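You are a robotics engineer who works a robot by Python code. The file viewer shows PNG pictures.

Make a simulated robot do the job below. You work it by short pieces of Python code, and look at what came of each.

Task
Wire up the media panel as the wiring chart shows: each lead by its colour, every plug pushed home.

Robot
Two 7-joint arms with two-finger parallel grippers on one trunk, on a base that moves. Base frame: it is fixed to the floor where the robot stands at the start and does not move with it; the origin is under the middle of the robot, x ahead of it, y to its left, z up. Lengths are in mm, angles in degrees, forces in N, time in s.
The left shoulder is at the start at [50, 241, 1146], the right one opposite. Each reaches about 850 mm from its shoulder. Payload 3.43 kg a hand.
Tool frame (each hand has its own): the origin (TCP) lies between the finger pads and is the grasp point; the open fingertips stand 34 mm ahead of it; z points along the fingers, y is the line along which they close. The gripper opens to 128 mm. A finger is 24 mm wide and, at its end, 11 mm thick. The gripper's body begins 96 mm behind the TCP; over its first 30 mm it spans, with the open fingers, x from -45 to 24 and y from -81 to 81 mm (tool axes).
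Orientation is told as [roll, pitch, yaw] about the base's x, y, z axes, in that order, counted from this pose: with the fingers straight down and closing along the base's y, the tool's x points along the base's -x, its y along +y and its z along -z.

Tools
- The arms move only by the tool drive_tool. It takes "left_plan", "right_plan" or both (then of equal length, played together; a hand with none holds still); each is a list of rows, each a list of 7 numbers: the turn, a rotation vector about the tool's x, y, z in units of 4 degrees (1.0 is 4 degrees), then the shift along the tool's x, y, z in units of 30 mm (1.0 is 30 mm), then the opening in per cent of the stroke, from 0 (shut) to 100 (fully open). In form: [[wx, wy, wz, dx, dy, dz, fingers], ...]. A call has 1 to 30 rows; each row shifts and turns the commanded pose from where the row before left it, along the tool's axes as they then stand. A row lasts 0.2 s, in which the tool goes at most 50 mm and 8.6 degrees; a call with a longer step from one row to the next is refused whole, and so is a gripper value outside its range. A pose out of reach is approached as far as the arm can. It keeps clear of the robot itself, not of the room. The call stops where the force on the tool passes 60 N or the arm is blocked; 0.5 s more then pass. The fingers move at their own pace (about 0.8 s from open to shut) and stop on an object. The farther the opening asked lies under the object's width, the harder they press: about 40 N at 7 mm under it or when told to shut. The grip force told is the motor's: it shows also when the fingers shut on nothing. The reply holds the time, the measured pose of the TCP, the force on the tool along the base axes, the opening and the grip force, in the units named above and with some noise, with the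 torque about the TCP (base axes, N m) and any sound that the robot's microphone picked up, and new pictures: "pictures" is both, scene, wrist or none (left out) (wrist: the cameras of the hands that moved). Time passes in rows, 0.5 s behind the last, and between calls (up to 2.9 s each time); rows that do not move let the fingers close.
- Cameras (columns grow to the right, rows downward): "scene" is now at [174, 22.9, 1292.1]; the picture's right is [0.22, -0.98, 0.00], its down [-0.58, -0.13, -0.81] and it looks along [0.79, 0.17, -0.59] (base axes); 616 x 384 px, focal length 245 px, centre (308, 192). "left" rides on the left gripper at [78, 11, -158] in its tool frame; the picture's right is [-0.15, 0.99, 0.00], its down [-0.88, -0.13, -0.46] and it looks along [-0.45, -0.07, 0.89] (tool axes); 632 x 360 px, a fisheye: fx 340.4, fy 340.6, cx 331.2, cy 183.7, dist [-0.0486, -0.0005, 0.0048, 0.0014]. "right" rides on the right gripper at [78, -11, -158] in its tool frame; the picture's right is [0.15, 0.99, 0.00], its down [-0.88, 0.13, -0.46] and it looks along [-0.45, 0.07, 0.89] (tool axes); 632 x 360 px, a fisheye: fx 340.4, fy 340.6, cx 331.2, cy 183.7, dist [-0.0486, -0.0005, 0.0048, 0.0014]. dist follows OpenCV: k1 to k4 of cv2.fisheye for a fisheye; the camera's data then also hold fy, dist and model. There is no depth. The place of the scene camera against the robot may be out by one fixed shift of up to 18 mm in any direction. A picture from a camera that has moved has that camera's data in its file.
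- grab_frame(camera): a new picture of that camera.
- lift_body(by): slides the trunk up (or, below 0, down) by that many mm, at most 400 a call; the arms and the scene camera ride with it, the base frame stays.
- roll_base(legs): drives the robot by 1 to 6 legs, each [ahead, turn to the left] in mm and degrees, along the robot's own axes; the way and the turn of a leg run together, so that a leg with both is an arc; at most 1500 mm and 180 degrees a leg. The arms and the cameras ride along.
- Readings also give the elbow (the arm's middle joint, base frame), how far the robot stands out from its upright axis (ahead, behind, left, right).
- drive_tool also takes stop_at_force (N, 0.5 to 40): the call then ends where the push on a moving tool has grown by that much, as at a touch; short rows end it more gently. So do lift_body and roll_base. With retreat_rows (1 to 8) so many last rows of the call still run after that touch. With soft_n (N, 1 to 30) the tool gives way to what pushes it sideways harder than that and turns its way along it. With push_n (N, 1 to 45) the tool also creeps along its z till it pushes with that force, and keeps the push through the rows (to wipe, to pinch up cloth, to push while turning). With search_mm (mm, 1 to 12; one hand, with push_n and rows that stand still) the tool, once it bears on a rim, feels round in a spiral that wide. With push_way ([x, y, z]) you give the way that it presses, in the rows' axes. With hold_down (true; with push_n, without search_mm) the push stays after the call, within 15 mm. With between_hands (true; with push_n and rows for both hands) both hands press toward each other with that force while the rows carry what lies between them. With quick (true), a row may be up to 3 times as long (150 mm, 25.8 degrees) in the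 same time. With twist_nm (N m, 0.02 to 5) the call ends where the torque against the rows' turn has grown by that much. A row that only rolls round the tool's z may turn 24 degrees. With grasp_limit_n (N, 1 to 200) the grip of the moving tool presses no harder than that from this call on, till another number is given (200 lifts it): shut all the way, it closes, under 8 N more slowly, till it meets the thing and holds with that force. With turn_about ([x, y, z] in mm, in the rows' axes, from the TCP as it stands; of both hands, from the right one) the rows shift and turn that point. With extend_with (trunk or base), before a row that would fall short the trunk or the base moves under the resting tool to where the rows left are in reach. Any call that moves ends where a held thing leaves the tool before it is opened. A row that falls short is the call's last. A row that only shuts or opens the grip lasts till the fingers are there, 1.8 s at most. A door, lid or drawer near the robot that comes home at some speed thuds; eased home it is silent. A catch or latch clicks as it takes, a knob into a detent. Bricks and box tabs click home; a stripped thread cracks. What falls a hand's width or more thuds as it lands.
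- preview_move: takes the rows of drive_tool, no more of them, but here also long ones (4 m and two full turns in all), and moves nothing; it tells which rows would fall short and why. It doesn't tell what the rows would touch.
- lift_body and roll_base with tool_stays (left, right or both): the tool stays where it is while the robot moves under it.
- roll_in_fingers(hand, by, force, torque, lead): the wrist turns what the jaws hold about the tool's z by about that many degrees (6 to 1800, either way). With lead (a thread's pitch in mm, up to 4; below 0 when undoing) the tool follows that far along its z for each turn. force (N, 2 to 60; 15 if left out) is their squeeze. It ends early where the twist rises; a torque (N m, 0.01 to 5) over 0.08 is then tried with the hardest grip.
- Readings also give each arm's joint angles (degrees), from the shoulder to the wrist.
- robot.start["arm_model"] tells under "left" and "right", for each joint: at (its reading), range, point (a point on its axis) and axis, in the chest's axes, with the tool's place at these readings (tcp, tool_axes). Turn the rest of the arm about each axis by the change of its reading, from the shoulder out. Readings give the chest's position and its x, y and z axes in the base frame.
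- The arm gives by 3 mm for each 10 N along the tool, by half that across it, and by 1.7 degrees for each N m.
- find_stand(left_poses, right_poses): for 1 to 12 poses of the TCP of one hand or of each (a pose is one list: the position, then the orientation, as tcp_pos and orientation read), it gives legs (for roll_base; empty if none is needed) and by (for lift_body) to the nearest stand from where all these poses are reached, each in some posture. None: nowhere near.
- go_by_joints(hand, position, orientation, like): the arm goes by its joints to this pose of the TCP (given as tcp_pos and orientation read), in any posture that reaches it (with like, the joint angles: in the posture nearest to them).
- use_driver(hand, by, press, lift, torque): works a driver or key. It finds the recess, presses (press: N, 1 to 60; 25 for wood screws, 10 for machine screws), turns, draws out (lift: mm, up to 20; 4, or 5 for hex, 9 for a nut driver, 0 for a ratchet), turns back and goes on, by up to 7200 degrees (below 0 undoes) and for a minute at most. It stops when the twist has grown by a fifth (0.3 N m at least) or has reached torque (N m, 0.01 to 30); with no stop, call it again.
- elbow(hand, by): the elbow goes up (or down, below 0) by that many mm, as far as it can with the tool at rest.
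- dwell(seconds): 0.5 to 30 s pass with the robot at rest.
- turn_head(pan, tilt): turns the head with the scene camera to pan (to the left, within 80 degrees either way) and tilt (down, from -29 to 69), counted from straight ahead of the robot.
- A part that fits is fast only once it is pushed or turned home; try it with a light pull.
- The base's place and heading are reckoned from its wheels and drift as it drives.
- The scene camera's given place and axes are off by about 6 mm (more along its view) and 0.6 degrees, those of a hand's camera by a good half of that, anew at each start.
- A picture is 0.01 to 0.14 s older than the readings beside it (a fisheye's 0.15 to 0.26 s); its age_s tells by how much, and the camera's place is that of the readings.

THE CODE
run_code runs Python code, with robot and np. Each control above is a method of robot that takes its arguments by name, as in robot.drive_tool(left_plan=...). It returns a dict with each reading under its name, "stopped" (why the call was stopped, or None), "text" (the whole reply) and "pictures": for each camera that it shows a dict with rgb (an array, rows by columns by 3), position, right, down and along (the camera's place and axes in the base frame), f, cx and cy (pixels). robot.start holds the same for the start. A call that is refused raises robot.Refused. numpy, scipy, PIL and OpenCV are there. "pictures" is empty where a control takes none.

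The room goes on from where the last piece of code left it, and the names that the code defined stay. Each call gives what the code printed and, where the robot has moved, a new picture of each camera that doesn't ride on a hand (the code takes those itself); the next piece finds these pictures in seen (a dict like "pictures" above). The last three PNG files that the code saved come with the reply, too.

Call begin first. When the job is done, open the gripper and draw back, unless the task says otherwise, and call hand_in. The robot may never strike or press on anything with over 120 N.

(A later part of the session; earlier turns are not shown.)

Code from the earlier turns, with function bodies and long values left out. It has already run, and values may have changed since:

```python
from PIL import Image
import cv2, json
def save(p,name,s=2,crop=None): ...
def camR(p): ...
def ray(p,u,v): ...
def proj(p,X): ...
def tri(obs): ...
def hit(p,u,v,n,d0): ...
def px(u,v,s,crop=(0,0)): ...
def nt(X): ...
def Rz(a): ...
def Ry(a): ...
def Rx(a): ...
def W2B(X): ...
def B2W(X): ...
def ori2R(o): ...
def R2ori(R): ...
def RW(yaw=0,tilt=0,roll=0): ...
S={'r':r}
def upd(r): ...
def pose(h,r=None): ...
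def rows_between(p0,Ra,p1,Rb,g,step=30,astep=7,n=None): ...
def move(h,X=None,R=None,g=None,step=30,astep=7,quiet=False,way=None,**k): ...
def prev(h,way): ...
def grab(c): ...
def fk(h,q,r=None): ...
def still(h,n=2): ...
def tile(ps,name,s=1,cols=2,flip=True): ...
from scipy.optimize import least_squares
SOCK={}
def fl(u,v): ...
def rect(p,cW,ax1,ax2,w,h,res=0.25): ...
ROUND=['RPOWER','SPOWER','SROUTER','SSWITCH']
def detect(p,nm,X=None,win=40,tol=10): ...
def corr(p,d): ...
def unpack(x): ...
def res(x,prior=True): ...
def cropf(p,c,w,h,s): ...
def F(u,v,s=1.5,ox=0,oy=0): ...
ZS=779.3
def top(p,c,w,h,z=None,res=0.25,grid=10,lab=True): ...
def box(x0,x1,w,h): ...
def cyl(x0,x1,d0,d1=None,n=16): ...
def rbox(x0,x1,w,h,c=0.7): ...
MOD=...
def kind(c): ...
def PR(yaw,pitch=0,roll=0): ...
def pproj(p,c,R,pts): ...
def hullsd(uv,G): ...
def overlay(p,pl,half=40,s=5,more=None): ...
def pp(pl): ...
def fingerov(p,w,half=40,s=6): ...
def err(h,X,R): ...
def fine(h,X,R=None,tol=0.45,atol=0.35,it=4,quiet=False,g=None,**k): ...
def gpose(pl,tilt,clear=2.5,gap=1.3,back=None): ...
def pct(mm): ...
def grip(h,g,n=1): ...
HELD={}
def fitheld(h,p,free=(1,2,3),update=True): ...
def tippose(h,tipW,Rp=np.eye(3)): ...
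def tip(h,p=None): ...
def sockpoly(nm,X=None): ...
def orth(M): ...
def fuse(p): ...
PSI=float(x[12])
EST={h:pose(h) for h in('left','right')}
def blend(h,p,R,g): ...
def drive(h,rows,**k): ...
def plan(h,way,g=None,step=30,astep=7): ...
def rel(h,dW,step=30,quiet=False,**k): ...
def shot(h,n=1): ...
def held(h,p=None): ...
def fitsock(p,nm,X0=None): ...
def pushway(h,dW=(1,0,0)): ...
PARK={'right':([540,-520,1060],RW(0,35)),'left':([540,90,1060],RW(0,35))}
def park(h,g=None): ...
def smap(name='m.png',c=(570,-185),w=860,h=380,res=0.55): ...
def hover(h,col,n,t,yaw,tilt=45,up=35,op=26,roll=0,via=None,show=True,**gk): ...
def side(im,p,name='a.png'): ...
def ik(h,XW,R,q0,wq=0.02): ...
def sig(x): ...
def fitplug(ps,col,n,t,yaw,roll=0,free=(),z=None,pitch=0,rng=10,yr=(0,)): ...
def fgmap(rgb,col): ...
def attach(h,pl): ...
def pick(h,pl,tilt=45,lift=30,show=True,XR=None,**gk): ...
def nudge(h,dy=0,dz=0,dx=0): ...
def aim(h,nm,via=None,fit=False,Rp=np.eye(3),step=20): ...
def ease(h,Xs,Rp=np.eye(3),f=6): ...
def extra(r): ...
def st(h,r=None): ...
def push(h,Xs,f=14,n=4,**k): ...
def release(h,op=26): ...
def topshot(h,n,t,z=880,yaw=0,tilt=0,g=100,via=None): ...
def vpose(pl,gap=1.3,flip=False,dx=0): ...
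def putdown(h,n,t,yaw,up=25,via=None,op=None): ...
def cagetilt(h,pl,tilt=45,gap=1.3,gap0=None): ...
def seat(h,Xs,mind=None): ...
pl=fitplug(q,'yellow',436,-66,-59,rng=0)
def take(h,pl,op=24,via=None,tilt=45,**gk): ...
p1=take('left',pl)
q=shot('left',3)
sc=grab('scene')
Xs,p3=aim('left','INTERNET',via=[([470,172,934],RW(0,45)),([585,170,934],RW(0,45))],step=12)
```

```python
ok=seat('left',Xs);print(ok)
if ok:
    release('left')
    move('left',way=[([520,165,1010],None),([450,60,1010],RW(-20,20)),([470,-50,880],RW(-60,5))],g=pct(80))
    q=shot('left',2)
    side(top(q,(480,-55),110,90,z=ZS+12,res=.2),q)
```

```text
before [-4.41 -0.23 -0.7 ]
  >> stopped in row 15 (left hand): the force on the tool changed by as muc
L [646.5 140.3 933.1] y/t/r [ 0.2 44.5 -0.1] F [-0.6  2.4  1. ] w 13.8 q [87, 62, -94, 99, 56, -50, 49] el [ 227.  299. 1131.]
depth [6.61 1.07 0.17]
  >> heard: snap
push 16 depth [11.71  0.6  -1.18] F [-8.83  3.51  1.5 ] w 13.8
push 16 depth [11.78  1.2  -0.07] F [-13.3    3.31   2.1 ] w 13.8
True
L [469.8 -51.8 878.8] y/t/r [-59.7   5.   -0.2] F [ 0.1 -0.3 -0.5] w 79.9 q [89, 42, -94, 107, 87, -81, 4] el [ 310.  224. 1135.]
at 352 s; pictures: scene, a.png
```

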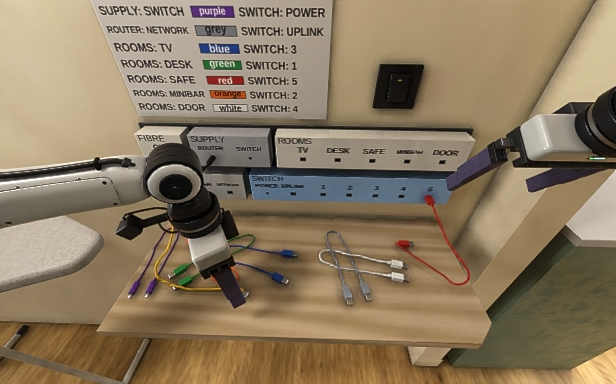

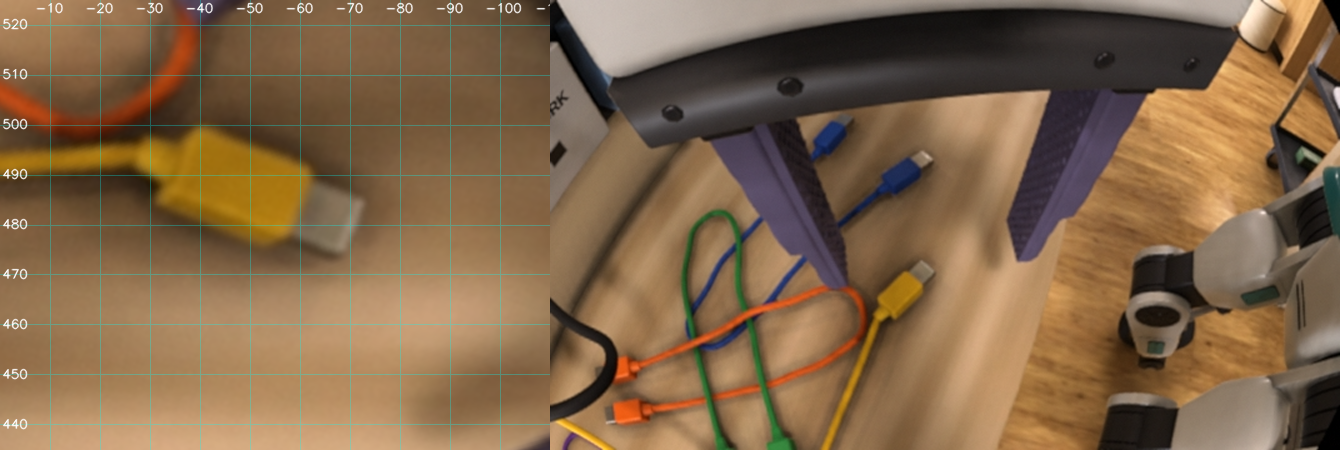

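```python
def vpick(h,pl,flip=False,dx=0,op=23,gap=1.5,via=None,lift=25,XR=None):
    X,R=XR or vpose(pl,gap,flip,dx)
    r=move(h,way=(via or [])+[(X+[0,0,25],R)],g=pct(op),quiet=True)
    if r['stopped'] or np.linalg.norm(B2W(pose(h)[0])-X-[0,0,25])>5: st(h); print('!! hover not reached'); return None
    r=move(h,X,R,step=4,stop_at_force=4,quiet=True)
    p0=shot(h); dz=B2W(p0['tcp'])[2]-X[2]; print('at',B2W(p0['tcp'])-X,'F',B2W(S['r'][h+'_contact_force']))
    if dz>2.5: print('!! blocked'); side(overlay(p0,pl,50,5),p0,'b.png'); return None
    grip(h,0,2); attach(h,pl)
    if XR: 
        t_,R_=EST[h]; HELD[h]['ct']=R_.T@(W2B(pl['c'])-t_); HELD[h]['Rt']=R_.T@Rz(PSI)@pl['R']
    rel(h,[0,0,lift],step=8,quiet=True); p1=shot(h); print('width',S['r'][h+'_gripper_width'])
    tile([overlay(p0,pl,45,4),overlay(p1,held(h,p1),45,4)],'c.png',1,2,flip=False); return p1
def relook(h,pl,tilt=0,up=30):
    "after a put-down: lift the fingers and fit the plug from above"
    rel(h,[0,0,up],step=6,quiet=True,stop_at_force=5); grip(h,pct(45))
    p=shot(h,2); pf=fitplug(p,pl['col'],*pl['c'][:2],pl['yaw'],rng=3,yr=(-20,0,20)); pp(pf); return pf,p
pl=fitplug(q,'yellow',488,-49,-110,rng=2);pp(pl)
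p1=vpick('left',pl,dx=3,op=22)
if p1:
    pl=putdown('left',465,-40,-40,up=12)
    pl,p=relook('left',pl); side(overlay(p,pl,45,4),p)
```

```text
yellow [489.11 -48.24 785.4 ] yaw -107.7 pitch 0.0 roll 0.0 cost 106.5
at [-0.18  0.53  0.28] F [-0.5  -0.45 -1.5 ]
width 13.9
down at [464.62 -40.65 785.35]
yellow [472.34 -34.18 785.4 ] yaw -101.2 pitch 0.0 roll 0.0 cost 2.1
at 367 s; pictures: scene, c.png, a.png
```

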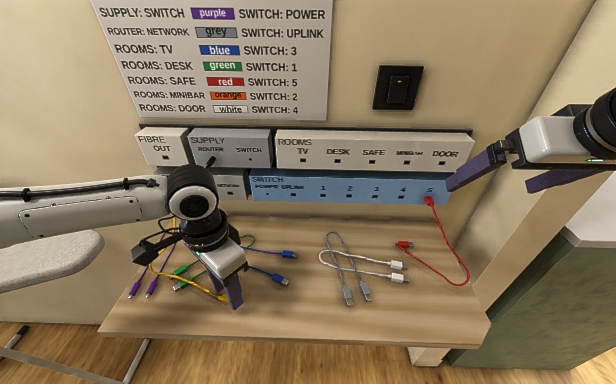

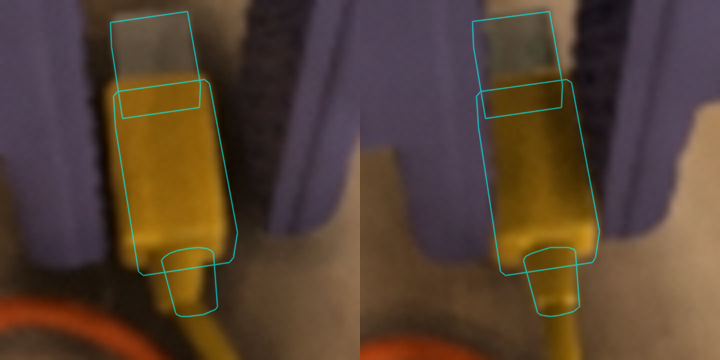

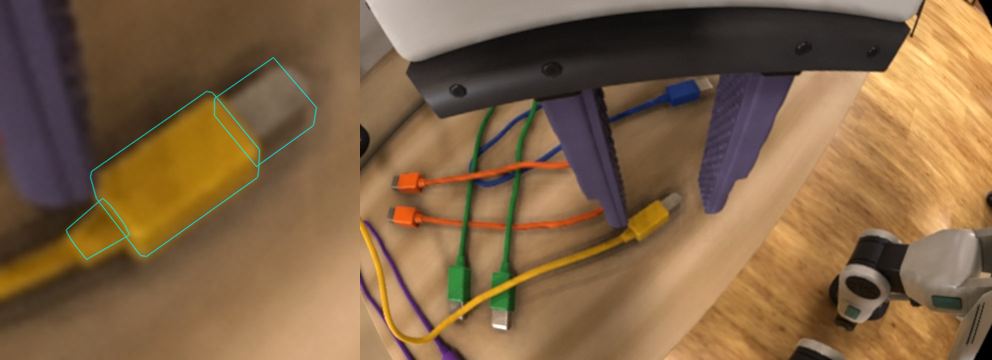

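```python
pl2=dict(pl);pl2['yaw']=-95
rel('left',[0,0,15],quiet=True)
p1=take('left',pl2,op=25)
if p1: Xs,p3=aim('left','OUT',via=[([455,10,880],RW(-75,45)),([445,100,960],RW(-25,45)),([480,150,1034],RW(0,45)),([570,148,1036],RW(0,45))],step=15)
```

```text
hover view: off [ 2.42 -1.21  0.  ] yaw -7.0
at [ 0.18 -0.94  0.02]
L [473.3 -11.5 814.7] y/t/r [-94.9  45.   -0.1] F [ 0.1 -0.8  0.2] w 11.7 q [63, 57, -82, 88, 122, -62, -83] el [ 228.  282. 1060.]
width 11.7 ct [ 4.96  0.   35.45]
held fit d [0.   1.31 1.18 0.  ]
L [ 612.   130.3 1031.6] y/t/r [-0.1 45.2  0.1] F [-0.4  0.6 -0.3] w 11.7 q [80, 65, -68, 108, 61, -69, 42] el [ 208.  307. 1133.]
socket off [ 0.   -1.99 -0.38] q 37
at 384 s; pictures: scene, b.png, a.png
```

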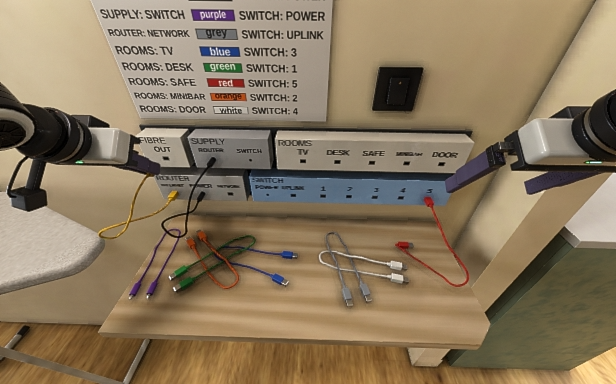

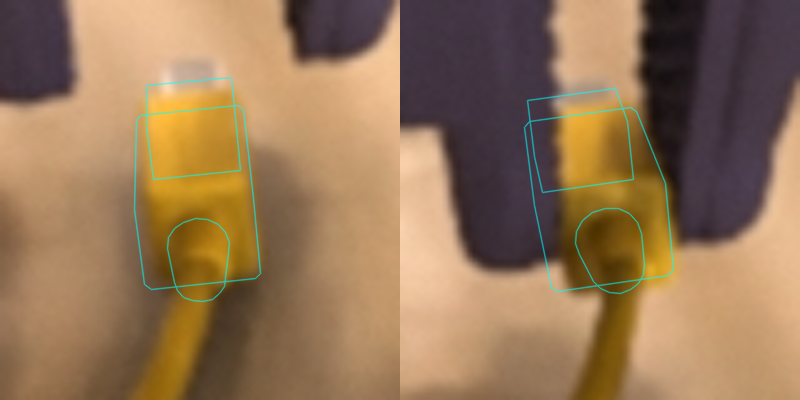

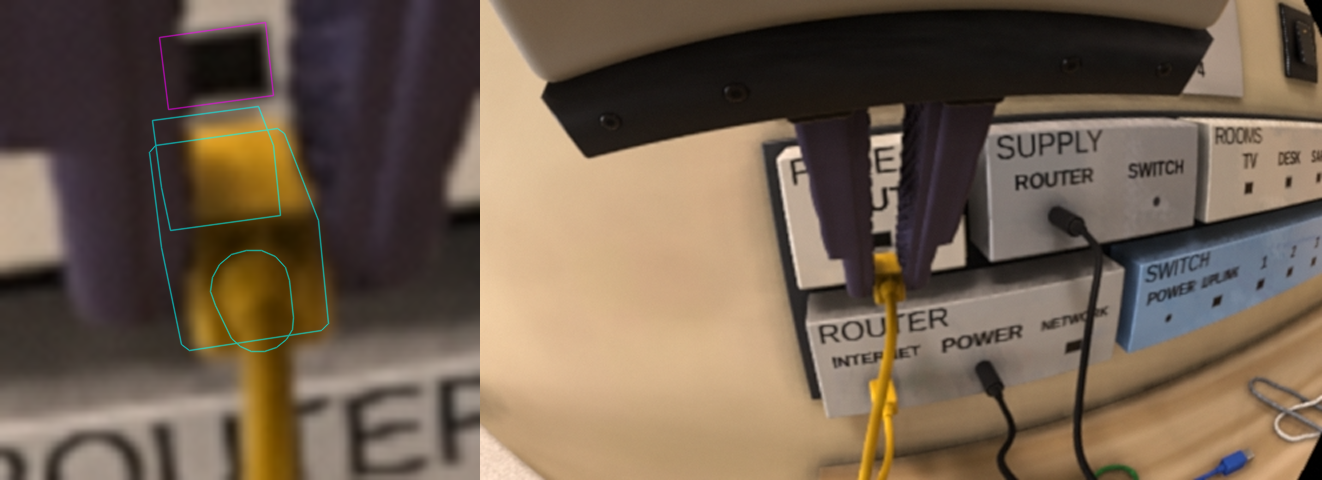

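```python
def fitheld(h,p,free=(1,2),update=True):
    H=HELD[h]; m=MOD[kind(H['col'])]; pl0=held(h,p); sgn=-1 if h=='right' else 1
    hw=(m['w'] if abs(H['Rt'][1,1])>.7 else m['h'])/2
    uv=pproj(p,pl0['c'],pl0['R'],m['body']); a=(uv.min(0)-8).astype(int); b=(uv.max(0)+8).astype(int)
    G=np.stack(np.meshgrid(np.arange(a[0],b[0]),np.arange(a[1],b[1])),-1).astype(float)
    f=fgmap(p['rgb'][a[1]:b[1],a[0]:b[0]],H['col'])
    fb=np.array([[x,sgn*y,z] for x in(-13,13) for y in(hw-1.5,25) for z in(-20,35)],float)
    wt=(hullsd(proj(p,fb@p['R'].T+p['tcp']),G)>0.5)
    wt&=hullsd(pproj(p,pl0['c'],pl0['R'],np.vstack([cyl(-24,-m['hl']-3,8),cyl(-45,-40,16)])),G)>0
    def par(x):
        d=np.zeros(4); d[list(free)]=x-1
        return pl0['c']+pl0['R']@d[:3],pl0['R']@Ry(-d[3]),d
    def rs(x,sg):
        c,R,d=par(x); s=sig(np.minimum(hullsd(pproj(p,c,R,m['body']),G),hullsd(pproj(p,c,R,m['boot']),G))/sg)
        if H['col'] in('white','grey'): s=np.maximum(s,np.minimum(sig(hullsd(pproj(p,c,R,m['nose']),G)/sg),f))
        return np.concatenate([(s-f)[wt],[d[3]*.3]])
    x=np.ones(len(free))
    for sg in(1.5,.55): x=least_squares(rs,x,args=(sg,),diff_step=.02,max_nfev=30).x
    c,R,d=par(x)
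    if update: H['ct']=p['R'].T@(W2B(c)-p['tcp']); H['Rt']=p['R'].T@Rz(PSI)@R
    print('held fit d',d,'ct',H['ct']); return d
def aim(h,nm,via=None,fit=False,Rp=np.eye(3),step=20):
    R=tippose(h,SOCK[nm],Rp)[1]
    off=B2W(R[:,1])*(-3.5 if h=='right' else 3.5)*(0.8 if nm in ROUND else 1)
    X,R=tippose(h,SOCK[nm]+off+[-48,0,0],Rp)
    r=move(h,way=(via or [])+[(X,R)],step=step,astep=5,quiet=True)
    if r['stopped'] or np.linalg.norm(B2W(pose(h)[0])-X)>5: st(h); print('!! not reached'); return None,None
    X,R=tippose(h,SOCK[nm]+off+[-30,0,0],Rp);move(h,X,R,step=8)
    p=shot(h,2)
    if fit: fitheld(h,p)
    Xs,q=fitsock(p,nm);print('socket off',Xs-SOCK[nm],'q %.0f'%q)
    side(overlay(p,held(h,p),40,6,[sockpoly(nm,Xs)]),p)
    return Xs,p
HELD['left']['Rt']=HELD['left']['Rt']@Rx(90);HELD['left']['ct'][1]=0
fitheld('left',p3)
Image.fromarray(overlay(p3,held('left',p3),40,6)).save('a.png')
X,R=tippose('left',SOCK['OUT']+[-90,0,0]);print(X,B2W(R.T).T)
X2,_=tippose('left',SOCK['OUT']+[12,0,0])
r=prev('left',[([560,135,1034],None),(X,R),(X2,R)])
print(ik('left',X2,R,S['r']['left_joint angles']))
```

```text
held fit d [ 0.   -0.51 -0.59  0.  ] ct [ 4.49  0.59 34.98]
[ 550.74  159.15 1004.59] [[-0.71  0.    0.71]
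 [-0.71  0.   -0.71]
 [ 0.   -1.    0.  ]]
every row is in reach
(array([ 30.89,  41.24,  -1.88,  67.25, 119.78, -61.02,  13.67]), np.float64(0.016561734084329077))
at 384 s; pictures: scene, a.png
```

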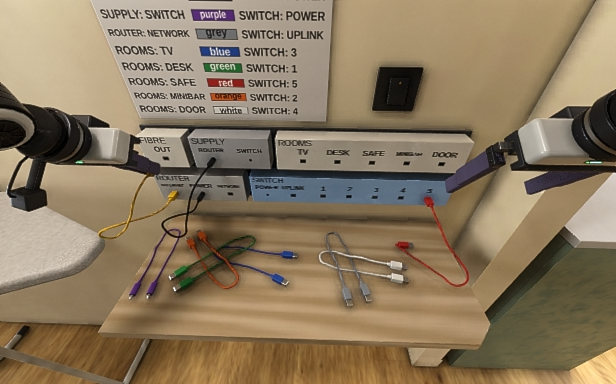

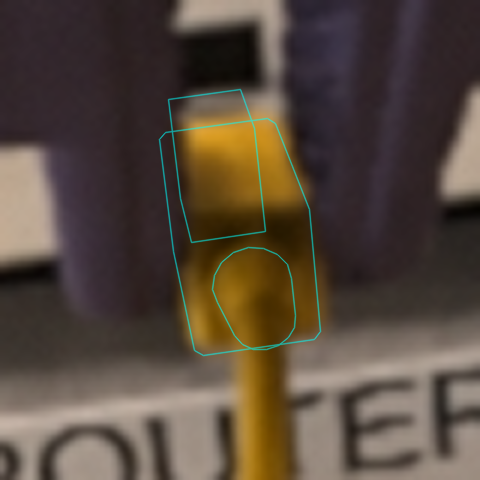

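```python
Xh,Rh=tippose('left',SOCK['OUT']+[-85,0,30],Rx(45))
move('left',way=[([565,135,1050],None),(Xh,Rh)],step=15,astep=5)
X,R=tippose('left',SOCK['OUT']+[-85,0,30])
move('left',X,R,step=15,astep=5)
_,_,pts=fk('left',S['r']['left_joint angles']);print('wrist',B2W(pts[5]))
if B2W(S['r']['left_elbow'])[2]>930: Xs,p3=aim('left','OUT',step=10)
```

```text
L [ 555.6  151.1 1056.1] y/t/r [  0.2  45.  -45. ] F [-0.7  0.3  0.8] w 11.7 q [68, 87, -62, 106, 115, -40, 26] el [  99.  338. 1144.]
L [ 554.7  159.9 1033.1] y/t/r [-179.8 -135.   -89.9] F [-0.8 -0.1 -0.1] w 11.6 q [6, 51, 12, 93, 128, -54, 21] el [103. 273. 958.]
wrist [ 388.24  326.65 1033.02]
L [ 611.8  159.7 1001. ] y/t/r [ 89.9 -45.  -89.6] F [-0.   0.8 -1.3] w 11.6 q [20, 46, 2, 78, 124, -58, 16] el [158. 257. 953.]
socket off [ 0.   -2.59  1.14] q 33
at 396 s; pictures: scene, a.png
```

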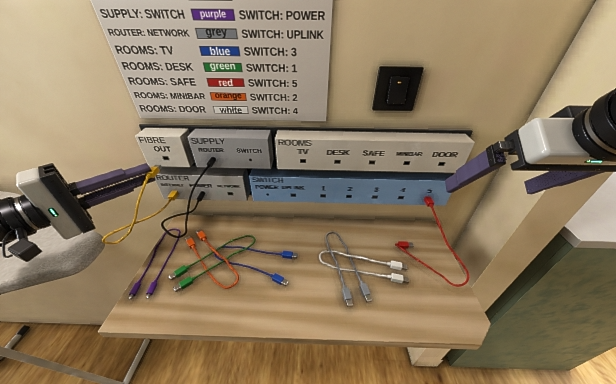

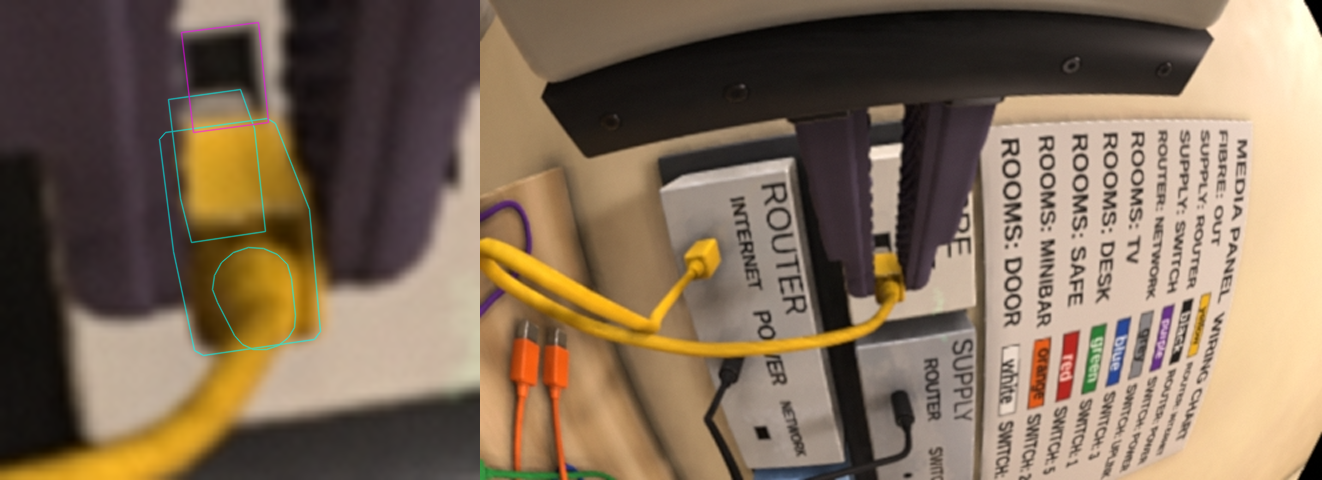

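```python
HELD['left']['ct'][1]=0.2
SOCK['OUT'][1]=129.2
ok=seat('left',Xs);print(ok)
def release(h,op=26,d=50):
    rel(h,[-1.5,0,0],quiet=True); grip(h,pct(op)); HELD.pop(h,None)
    return rel(h,-d*B2W(EST[h][1][:,2]),step=10,quiet=True,stop_at_force=8)
if ok:
    release('left');q=shot('left');st('left')
    side(overlay(q,dict(col='yellow',c=SOCK['OUT']+[-12.5,0,0],R=np.eye(3)),40,6),q)
```

```text
before [-4.3   0.4   0.35]
  >> stopped in row 15 (left hand): the force on the tool changed by as muc
L [ 646.3  157.3 1004.8] y/t/r [-78.7 123.7 -89.6] F [ 0.8 -0.4  1.3] w 12.0 q [29, 43, -4, 69, 123, -59, 13] el [194. 244. 960.]
depth [ 5.9   0.76 -0.4 ]
  >> heard: snap
push 16 depth [10.93  0.78 -1.54] F [-8.26  0.83  2.3 ] w 12.0
push 16 depth [11.36  0.63 -1.49] F [-13.56   1.8    1.7 ] w 12.0
True
L [ 620.4  192.1 1004.4] y/t/r [-116.3  161.6  -89.7] F [1.5 0.3 0.3] w 25.8 q [25, 46, 1, 69, 126, -63, 12] el [175. 255. 963.]
at 409 s; pictures: scene, a.png
```

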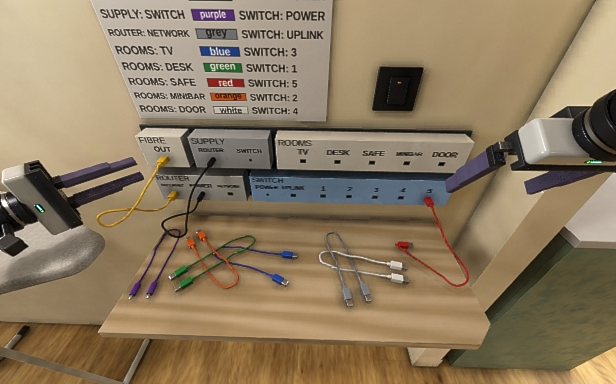

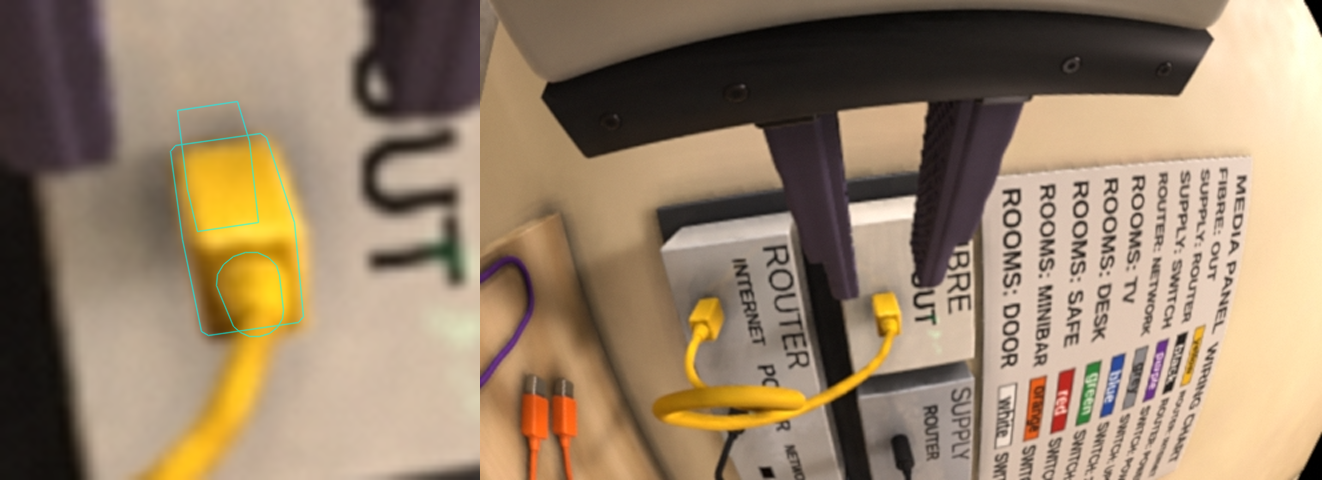

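```python
move('left',way=[([600,195,1080],None),([540,170,1100],RW(0,45,-45)),([520,100,1090],RW(0,35))],step=20,astep=5)
move('left',way=[([520,-150,1040],RW(0,30)),([560,-250,900],RW(0,25)),([615,-262,850],RW(0,25))],g=pct(60))
q=shot('left',2)
side(top(q,(640,-265),110,100,z=ZS+2,res=.2),q)
```

```text
L [ 522.1   98.7 1089. ] y/t/r [ 0.3 34.9  0.2] F [ 0.5  0.1 -0.3] w 25.8 q [70, 57, -37, 118, 67, -104, 44] el [ 239.  285. 1101.]
L [ 619.1 -262.8  848.5] y/t/r [ 0.2 24.7  0.2] F [ 0.1 -0.4 -0.8] w 59.8 q [76, -3, -86, 63, 52, -78, 67] el [ 374.    1. 1076.]
at 418 s; pictures: scene, a.png
```

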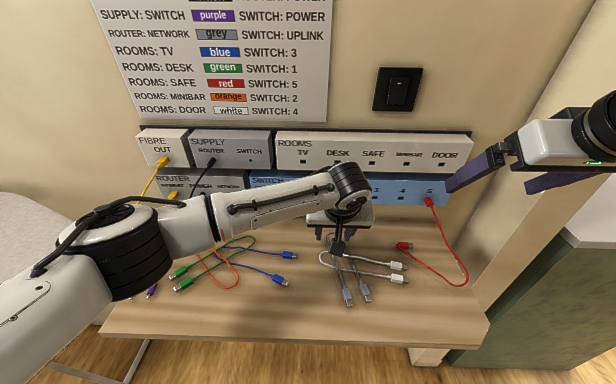

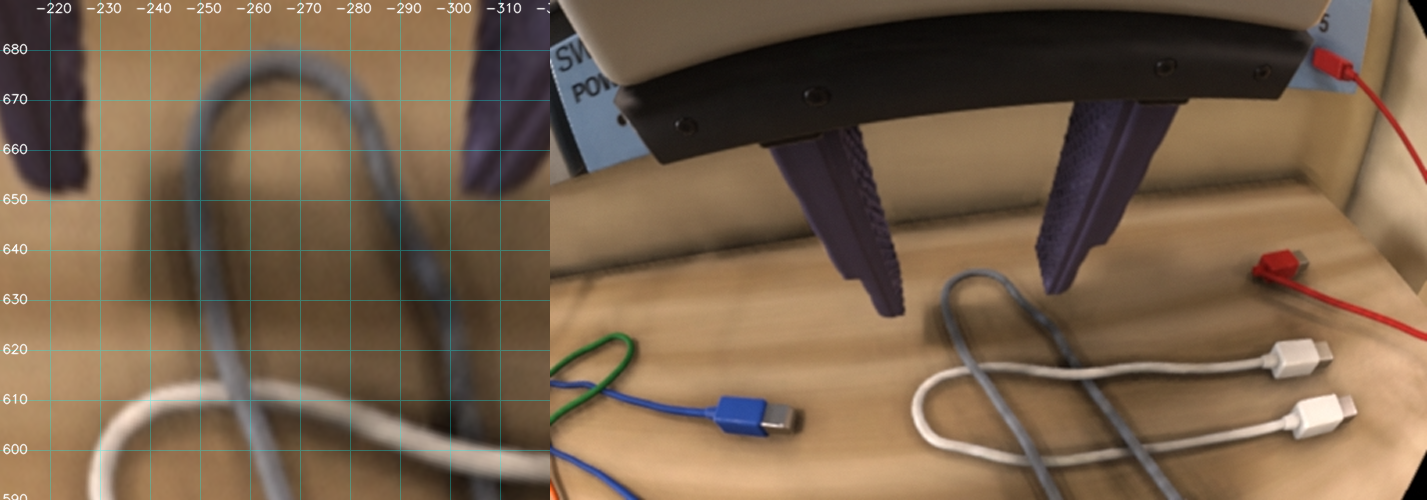

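```python
R=RW(0,25)
move('left',[647,-249,838],R,g=pct(18),quiet=True)
move('left',[647,-249,816.3],R,step=3,stop_at_force=4)
grip('left',0,2);st('left')
move('left',way=[([640,-255,870],R),([625,-270,930],R),([615,-280,975],R)],step=6,stop_at_force=6)
q=shot('left');sc=grab('scene')
side(cv2.resize(sc['rgb'][170:320,280:460],None,fx=3,fy=3,interpolation=cv2.INTER_CUBIC),q)
```

```text
L [ 648.  -249.7  816.2] y/t/r [-0.2 24.9  0. ] F [ 0.  -0.4  0.7] w 18.6 q [74, -5, -85, 53, 52, -72, 61] el [ 367.   -7. 1062.]
L [ 647.6 -249.7  816.1] y/t/r [-0.2 25.4 -0.1] F [ 0.6 -0.8  0.1] w 2.9 q [73, -5, -86, 54, 51, -72, 62] el [ 367.   -9. 1060.]
L [ 613.8 -280.5  973.7] y/t/r [-0.2 25.4  0. ] F [-0.8  0.1  0. ] w 3.2 q [86, -6, -77, 64, 58, -90, 65] el [ 376.  -16. 1138.]
at 431 s; pictures: scene, a.png
```

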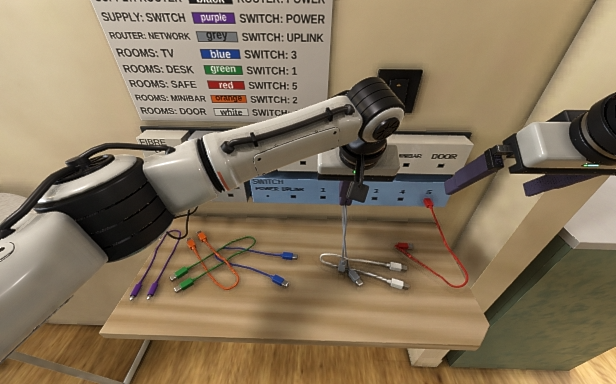

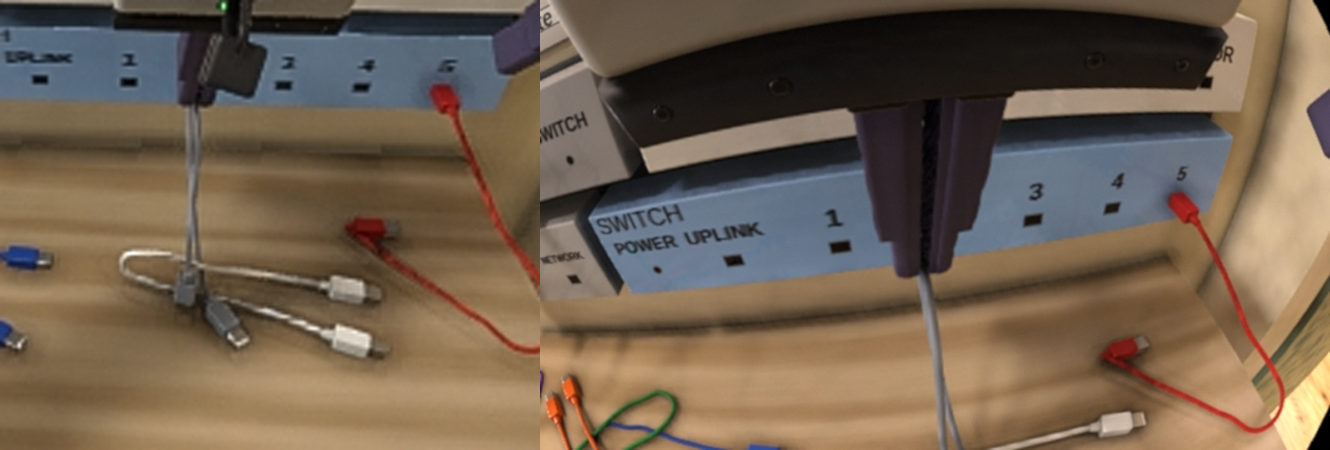

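```python
def zs(box,s=3,sc=None):
    sc=sc or grab('scene'); return cv2.resize(sc['rgb'][box[1]:box[3],box[0]:box[2]],None,fx=s,fy=s,interpolation=cv2.INTER_CUBIC)
ims=[]
for X in ([622,-280,1020],[625,-280,1055],[620,-280,1090]):
    move('left',X,R,step=4,stop_at_force=6); ims.append(zs((290,170,440,320)))
tile(ims,'a.png',1,3,flip=False)
```

```text
L [ 622.3 -278.5 1019.5] y/t/r [ 0.2 25.  -0.3] F [ 0.8  0.1 -0.4] w 3.2 q [91, -8, -74, 59, 60, -93, 61] el [ 379.  -23. 1162.]
L [ 625.3 -280.5 1054.9] y/t/r [ 0.1 24.8 -0.2] F [-0.5 -0.2 -0.7] w 3.2 q [94, -10, -71, 54, 61, -95, 58] el [ 373.  -36. 1184.]
L [ 619.9 -279.  1087.7] y/t/r [ 0.1 24.8 -0.2] F [ 1.3 -0.3 -0.1] w 3.2 q [98, -11, -69, 53, 62, -97, 57] el [ 370.  -38. 1202.]
at 439 s; pictures: scene, a.png
```

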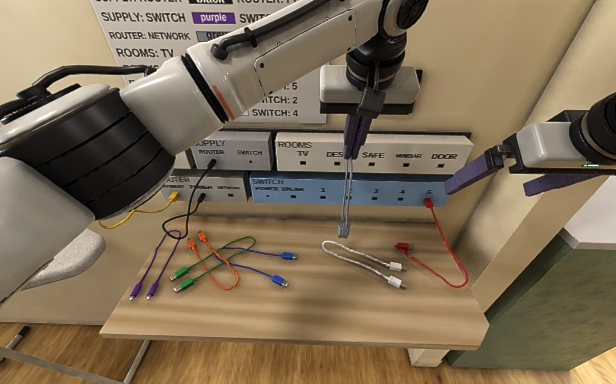

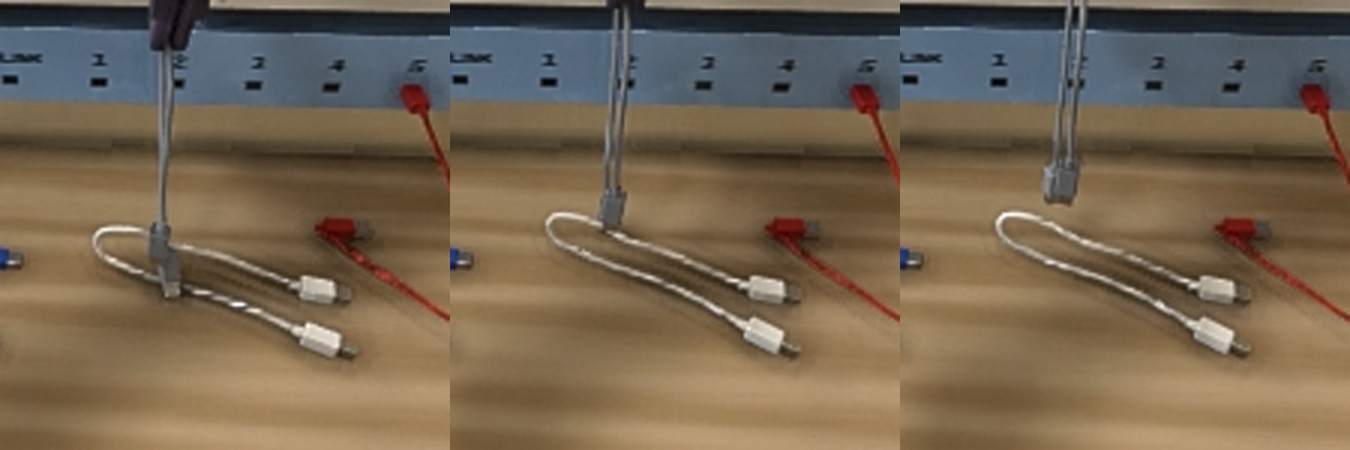

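```python
move('left',way=[([520,-200,1095],RW(0,15)),([462,-105,1090],RW(0,10))],step=10)
robot.dwell(seconds=2)
move('left',[462,-105,1070],step=6)
q=shot('left',3);sc=grab('scene')
side(zs((170,200,350,350),3,sc),q)
```

```text
L [ 461.8 -106.6 1090.9] y/t/r [-0.2 10.   0.1] F [-0.   0.4 -0.1] w 2.7 q [109, 29, -80, 103, 101, -101, 74] el [ 332.  170. 1245.]
L [ 462.4 -106.6 1068.8] y/t/r [-0.2 10.   0.1] F [-1.5 -0.3 -0.2] w 2.7 q [106, 30, -82, 105, 99, -100, 74] el [ 334.  174. 1233.]
at 449 s; pictures: scene, a.png
```

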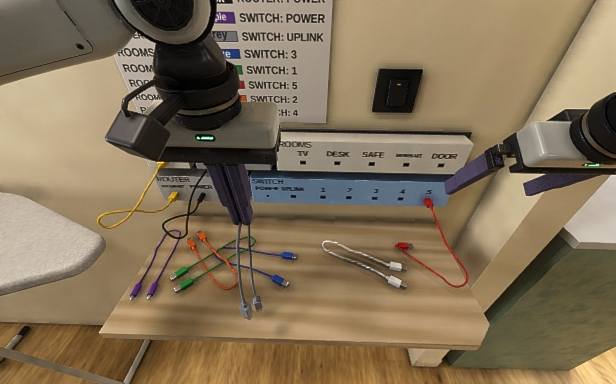

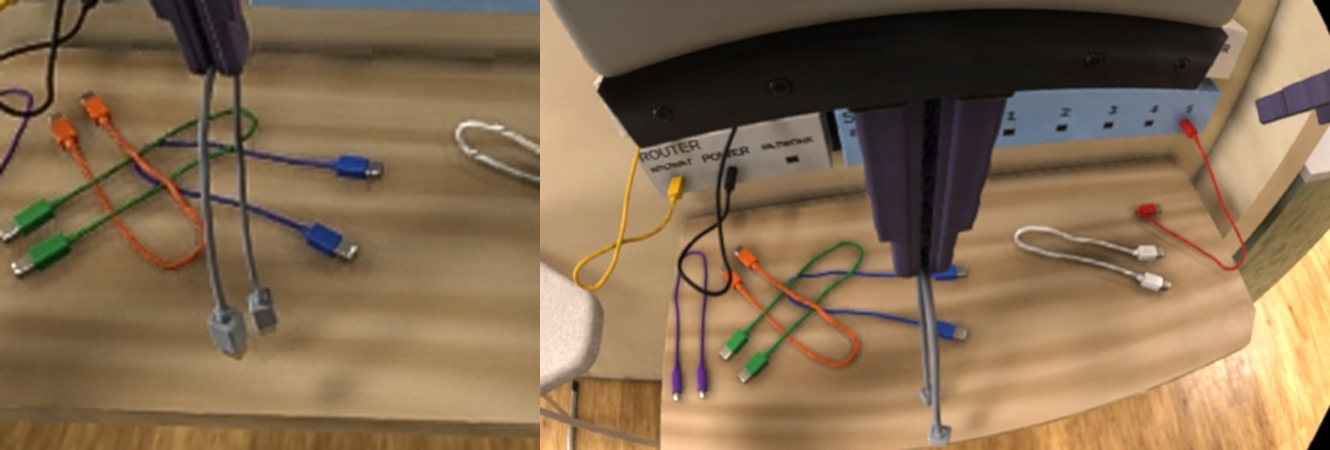

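```python
Xa,e=tri([(sc,170+228/3,200+330/3),(q,*F(938,435,1.25,540))]);print(B2W(Xa),e)
Xb,e=tri([(sc,170+261/3,200+308/3),(q,*F(926,393,1.25,540))]);print(B2W(Xb),e)
```

```text
[ 396.81 -104.82  900.  ] [0.89 0.89]
[ 447.   -103.9   828.19] [1.03 1.03]
at 449 s; pictures: none, as the robot has not moved
```

```python
R=RW(0,10)
move('left',[497,-190,1072],R,step=8,quiet=True);robot.dwell(seconds=2)
move('left',way=[(X,R) for X in ([497,-190,1052],[497,-155,1035],[497,-90,1000],[497,-45,972],[492,-5,955],[484,55,910],[474,100,860],[468,118,820])],step=6,stop_at_force=5)
Image.fromarray(zs((100,220,330,350),4)).save('a.png')
```

```text
L [469.  115.4 818.4] y/t/r [-0.2 10.   0.1] F [ 0.1 -0.1 -0.1] w 2.6 q [80, 66, -97, 111, 73, -69, 47] el [ 205.  306. 1124.]
at 472 s; pictures: scene, a.png
```

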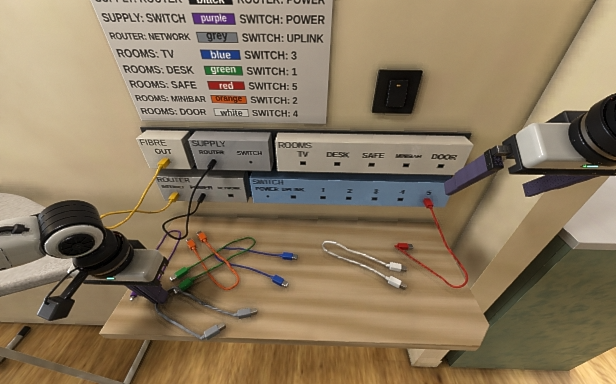

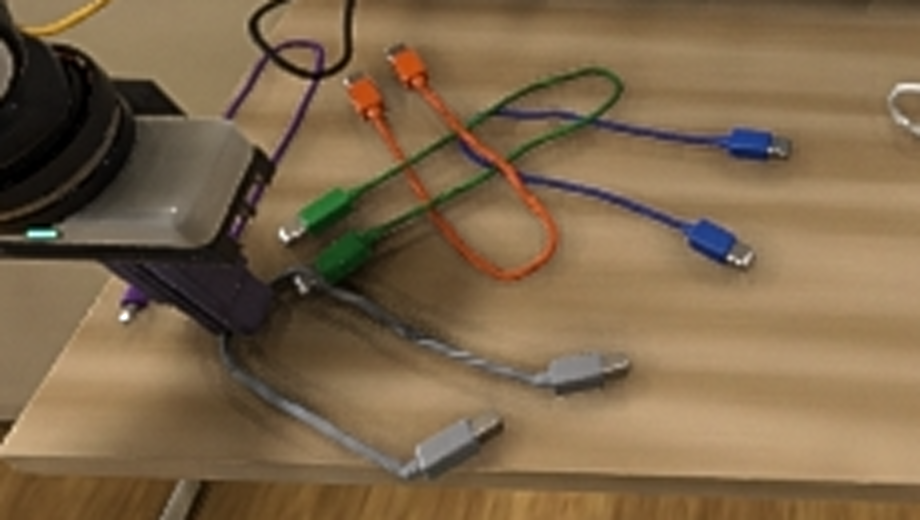

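```python
grip('left',pct(14))
rel('left',[0,0,40],step=8,quiet=True,stop_at_force=5)
move('left',[425,-20,870],RW(-45,0),g=pct(90))
q=shot('left',2)
side(top(q,(430,-30),130,90,z=ZS+12,res=.2),q)
```

```text
L [426.4 -20.4 869.3] y/t/r [-44.6   0.3   0.2] F [ 0.2 -0.1  0.3] w 89.9 q [88, 47, -95, 116, 86, -85, 23] el [ 288.  250. 1131.]
at 478 s; pictures: scene, a.png
```

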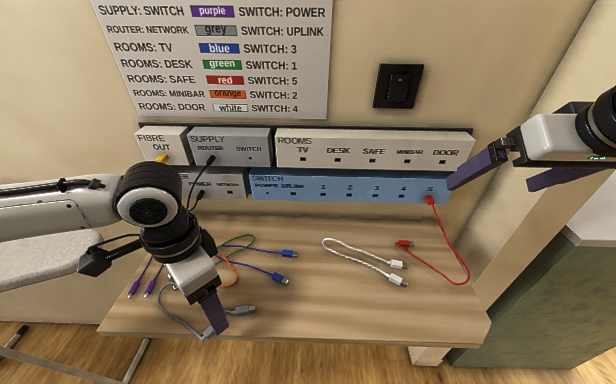

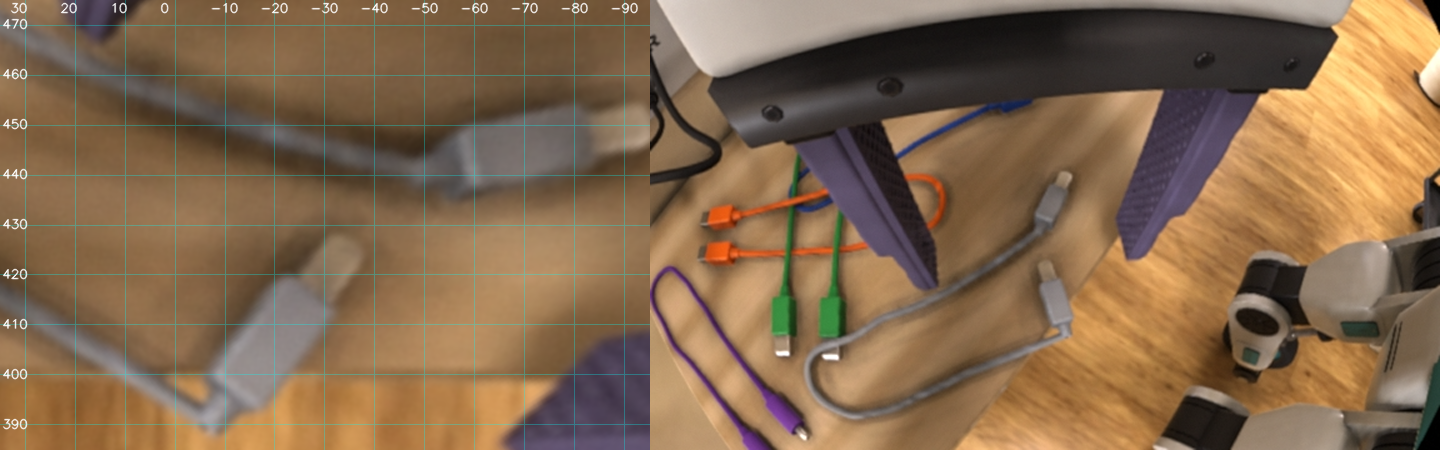

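```python
def attach(h,pl):
    p,R=EST[h]; cB=W2B(pl['c']); RB=Rz(PSI)@PR(pl['yaw'])
    ct=R.T@(cB-p); Rt=R.T@RB
    ct[1]=0; ax=Rt[:,0].copy(); ax[1]=0; ax/=np.linalg.norm(ax); y=np.array([0,np.sign(Rt[1,1]) or 1,0]); Rt=np.array([ax,y,np.cross(ax,y)]).T
    HELD[h]=dict(col=pl['col'],ct=ct,Rt=Rt@Rx(pl.get('roll',0)))
def putdown(h,n,t,yaw,up=25,via=None,op=None):
    H=HELD[h]; m=MOD[kind(H['col'])]; cur=held(h); Rp=Rz(yaw-cur['yaw'])@cur['R']
    side_=abs(Rp[2,1])>.7; hh=(m['w'] if side_ else m['h'])/2; ww=m['h'] if side_ else m['w']
    R=Rz(PSI)@Rp@H['Rt'].T; X=B2W(W2B([n,t,ZS+hh])-R@H['ct'])
    r=move(h,way=(via or [])+[(X+[0,0,up],R)],step=15,astep=6,quiet=True)
    if r['stopped'] or np.linalg.norm(B2W(pose(h)[0])-X-[0,0,up])>5: st(h); print('!! not reached'); return None
    move(h,X+[0,0,5],R,step=8,quiet=True,stop_at_force=4)
    r=move(h,X+[0,0,-0.6],R,step=1.5,stop_at_force=2.5,quiet=True)
    p=shot(h); pl=held(h,p); print('down at',pl['c'])
    grip(h,pct(op or ww+6)); HELD.pop(h); pl['c'][2]=ZS+hh; pl['pitch']=0; pl['roll']=90 if side_ else 0; pl['R']=PR(pl['yaw'],0,pl['roll'])
    return pl
def relook(h,pl,up=30):
    rel(h,[0,0,up],step=6,quiet=True,stop_at_force=5); grip(h,pct(50))
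    p=shot(h,2); pf=fitplug(p,pl['col'],*pl['c'][:2],pl['yaw'],roll=pl['roll'],rng=3,yr=(-20,0,20)); pp(pf); return pf,p
pl=fitplug(q,'grey',407,-19,-40,roll=90,rng=2);pp(pl)
p1=vpick('left',pl,op=22,lift=10)
if p1:
    pl=putdown('left',428,-8,-75,up=8)
    pl,p=relook('left',pl); side(overlay(p,pl,45,4),p)
```

```text
grey [406.57 -19.65 786.4 ] yaw -38.1 pitch 0.0 roll 90.0 cost 43.1
at [-0.08 -0.44 -0.27] F [-0.19  0.07  0.  ]
width 11.5
  >> stopped in row 5 (left hand): the force on the tool changed by as much
down at [427.51  -9.08 787.08]
grey [427.97 -12.03 786.4 ] yaw -69.3 pitch 0.0 roll 90.0 cost 46.5
at 491 s; pictures: scene, c.png, a.png
```

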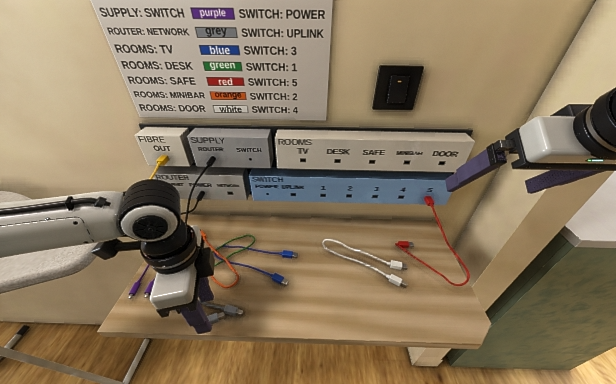

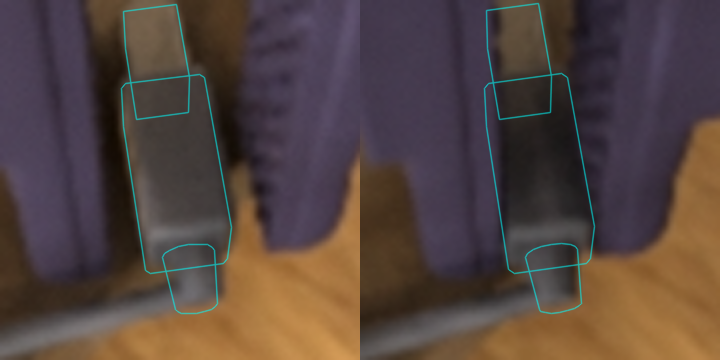

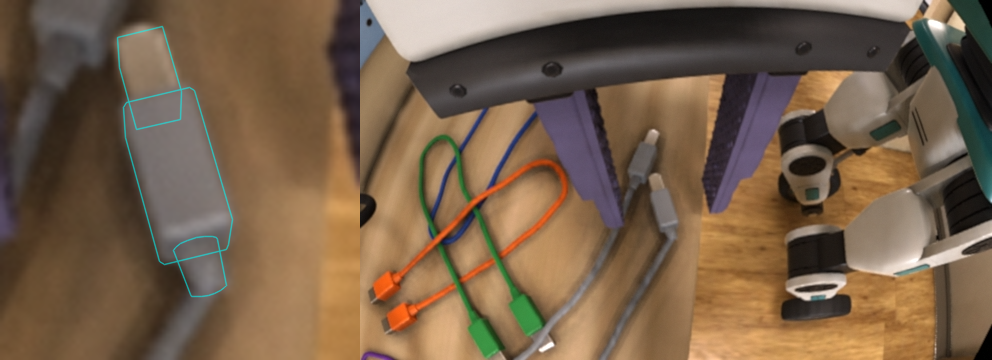

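```python
PARK['left']=([470,120,1130],RW(0,35));PARK['right']=([520,-540,1100],RW(0,35))
def park(h,g=None):
    p=B2W(EST[h][0]); X,R=PARK[h]; X=np.array(X,float)
    way=[([min(p[0],480) if p[2]<1000 else p[0],p[1],max(p[2],860)+10],None),([min(p[0],500),p[1],1050],RW(0,30)),(X,R)]
    return move(h,way=way,g=g,quiet=True)
move('left',way=[([440,-10,960],RW(-30,10)),PARK['left']],g=pct(30));smap()
```

```text
L [ 469.7  119.4 1131.4] y/t/r [-0.1 35.   0. ] F [ 0.2 -0.5  0.8] w 29.6 q [108, 74, -73, 122, 87, -93, 46] el [ 160.  326. 1186.]
at 495 s; pictures: scene, m.png
```

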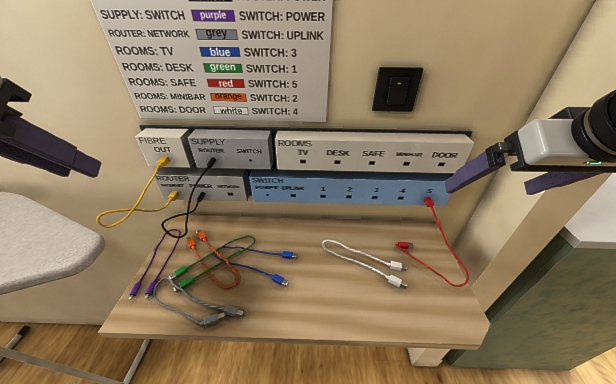

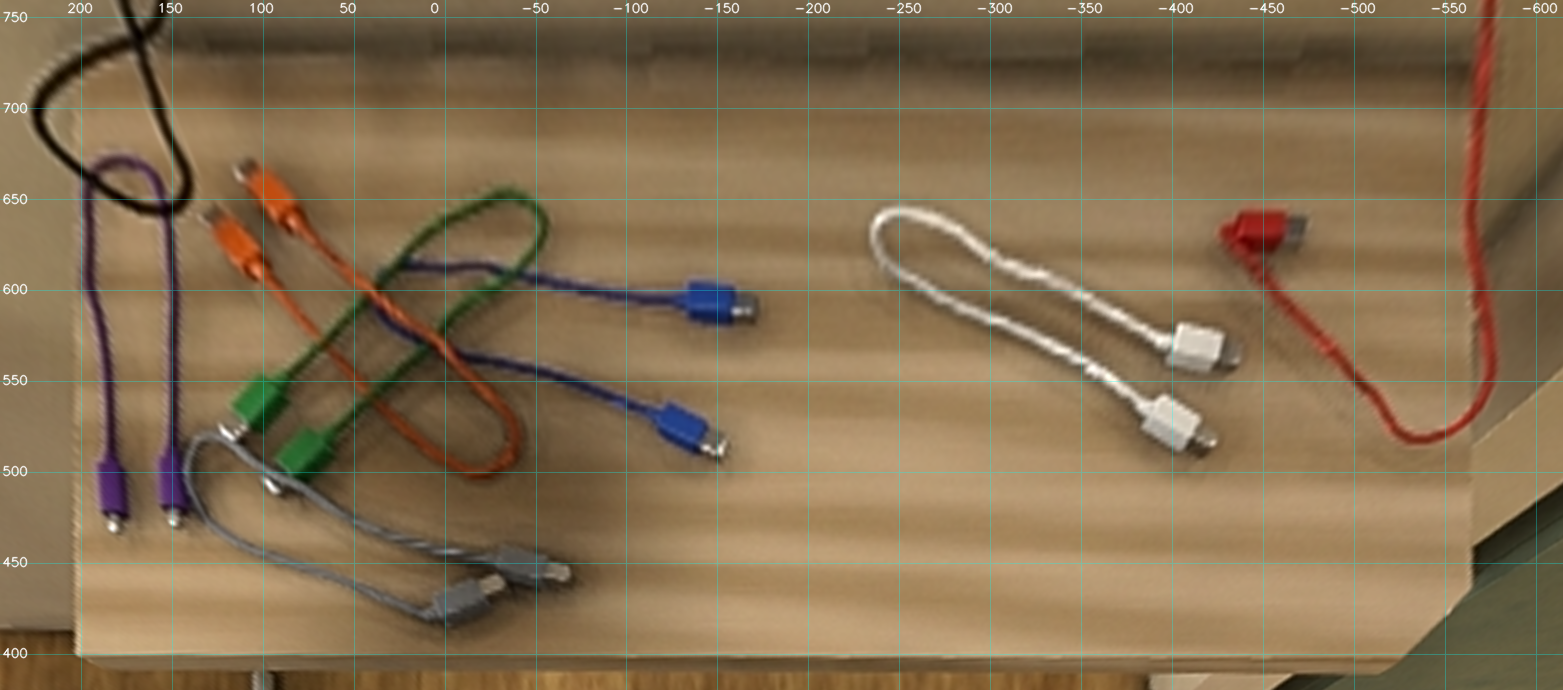

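```python
def cpose(n,t,yaw,tilt,gap=0.8):
    "TCP for pinching a cord lying at (n,t) along heading yaw"
    s,c=np.sin(np.radians(tilt)),np.cos(np.radians(tilt))
    corner=-(0 if tilt>=45 else min(12,(1-tilt/45)*7)) if tilt>0 else -12
    X=np.array([n,t,0.])+Rz(yaw)@[corner-(34*s-12*c),0,0]; X[2]=ZS+gap+34*c+13.1*s
    return X,RW(yaw,tilt)
X,R=cpose(630,-238,-25,25)
move('right',way=[([500,-330,1000],RW(-10,25)),(X+[-25,0,45],R)],g=pct(60))
q=shot('right',2)
side(top(q,(620,-255),110,90,z=ZS+2,res=.2),q)
```

```text
R [ 600.7 -236.6  863.6] y/t/r [-25.   25.2  -0.4] F [ 0.2 -0.9  0.4] w 59.7 q [87, 8, -98, 77, 64, -85, 99] el [ 396. -467. 1126.]
at 498 s; pictures: scene, a.png
```

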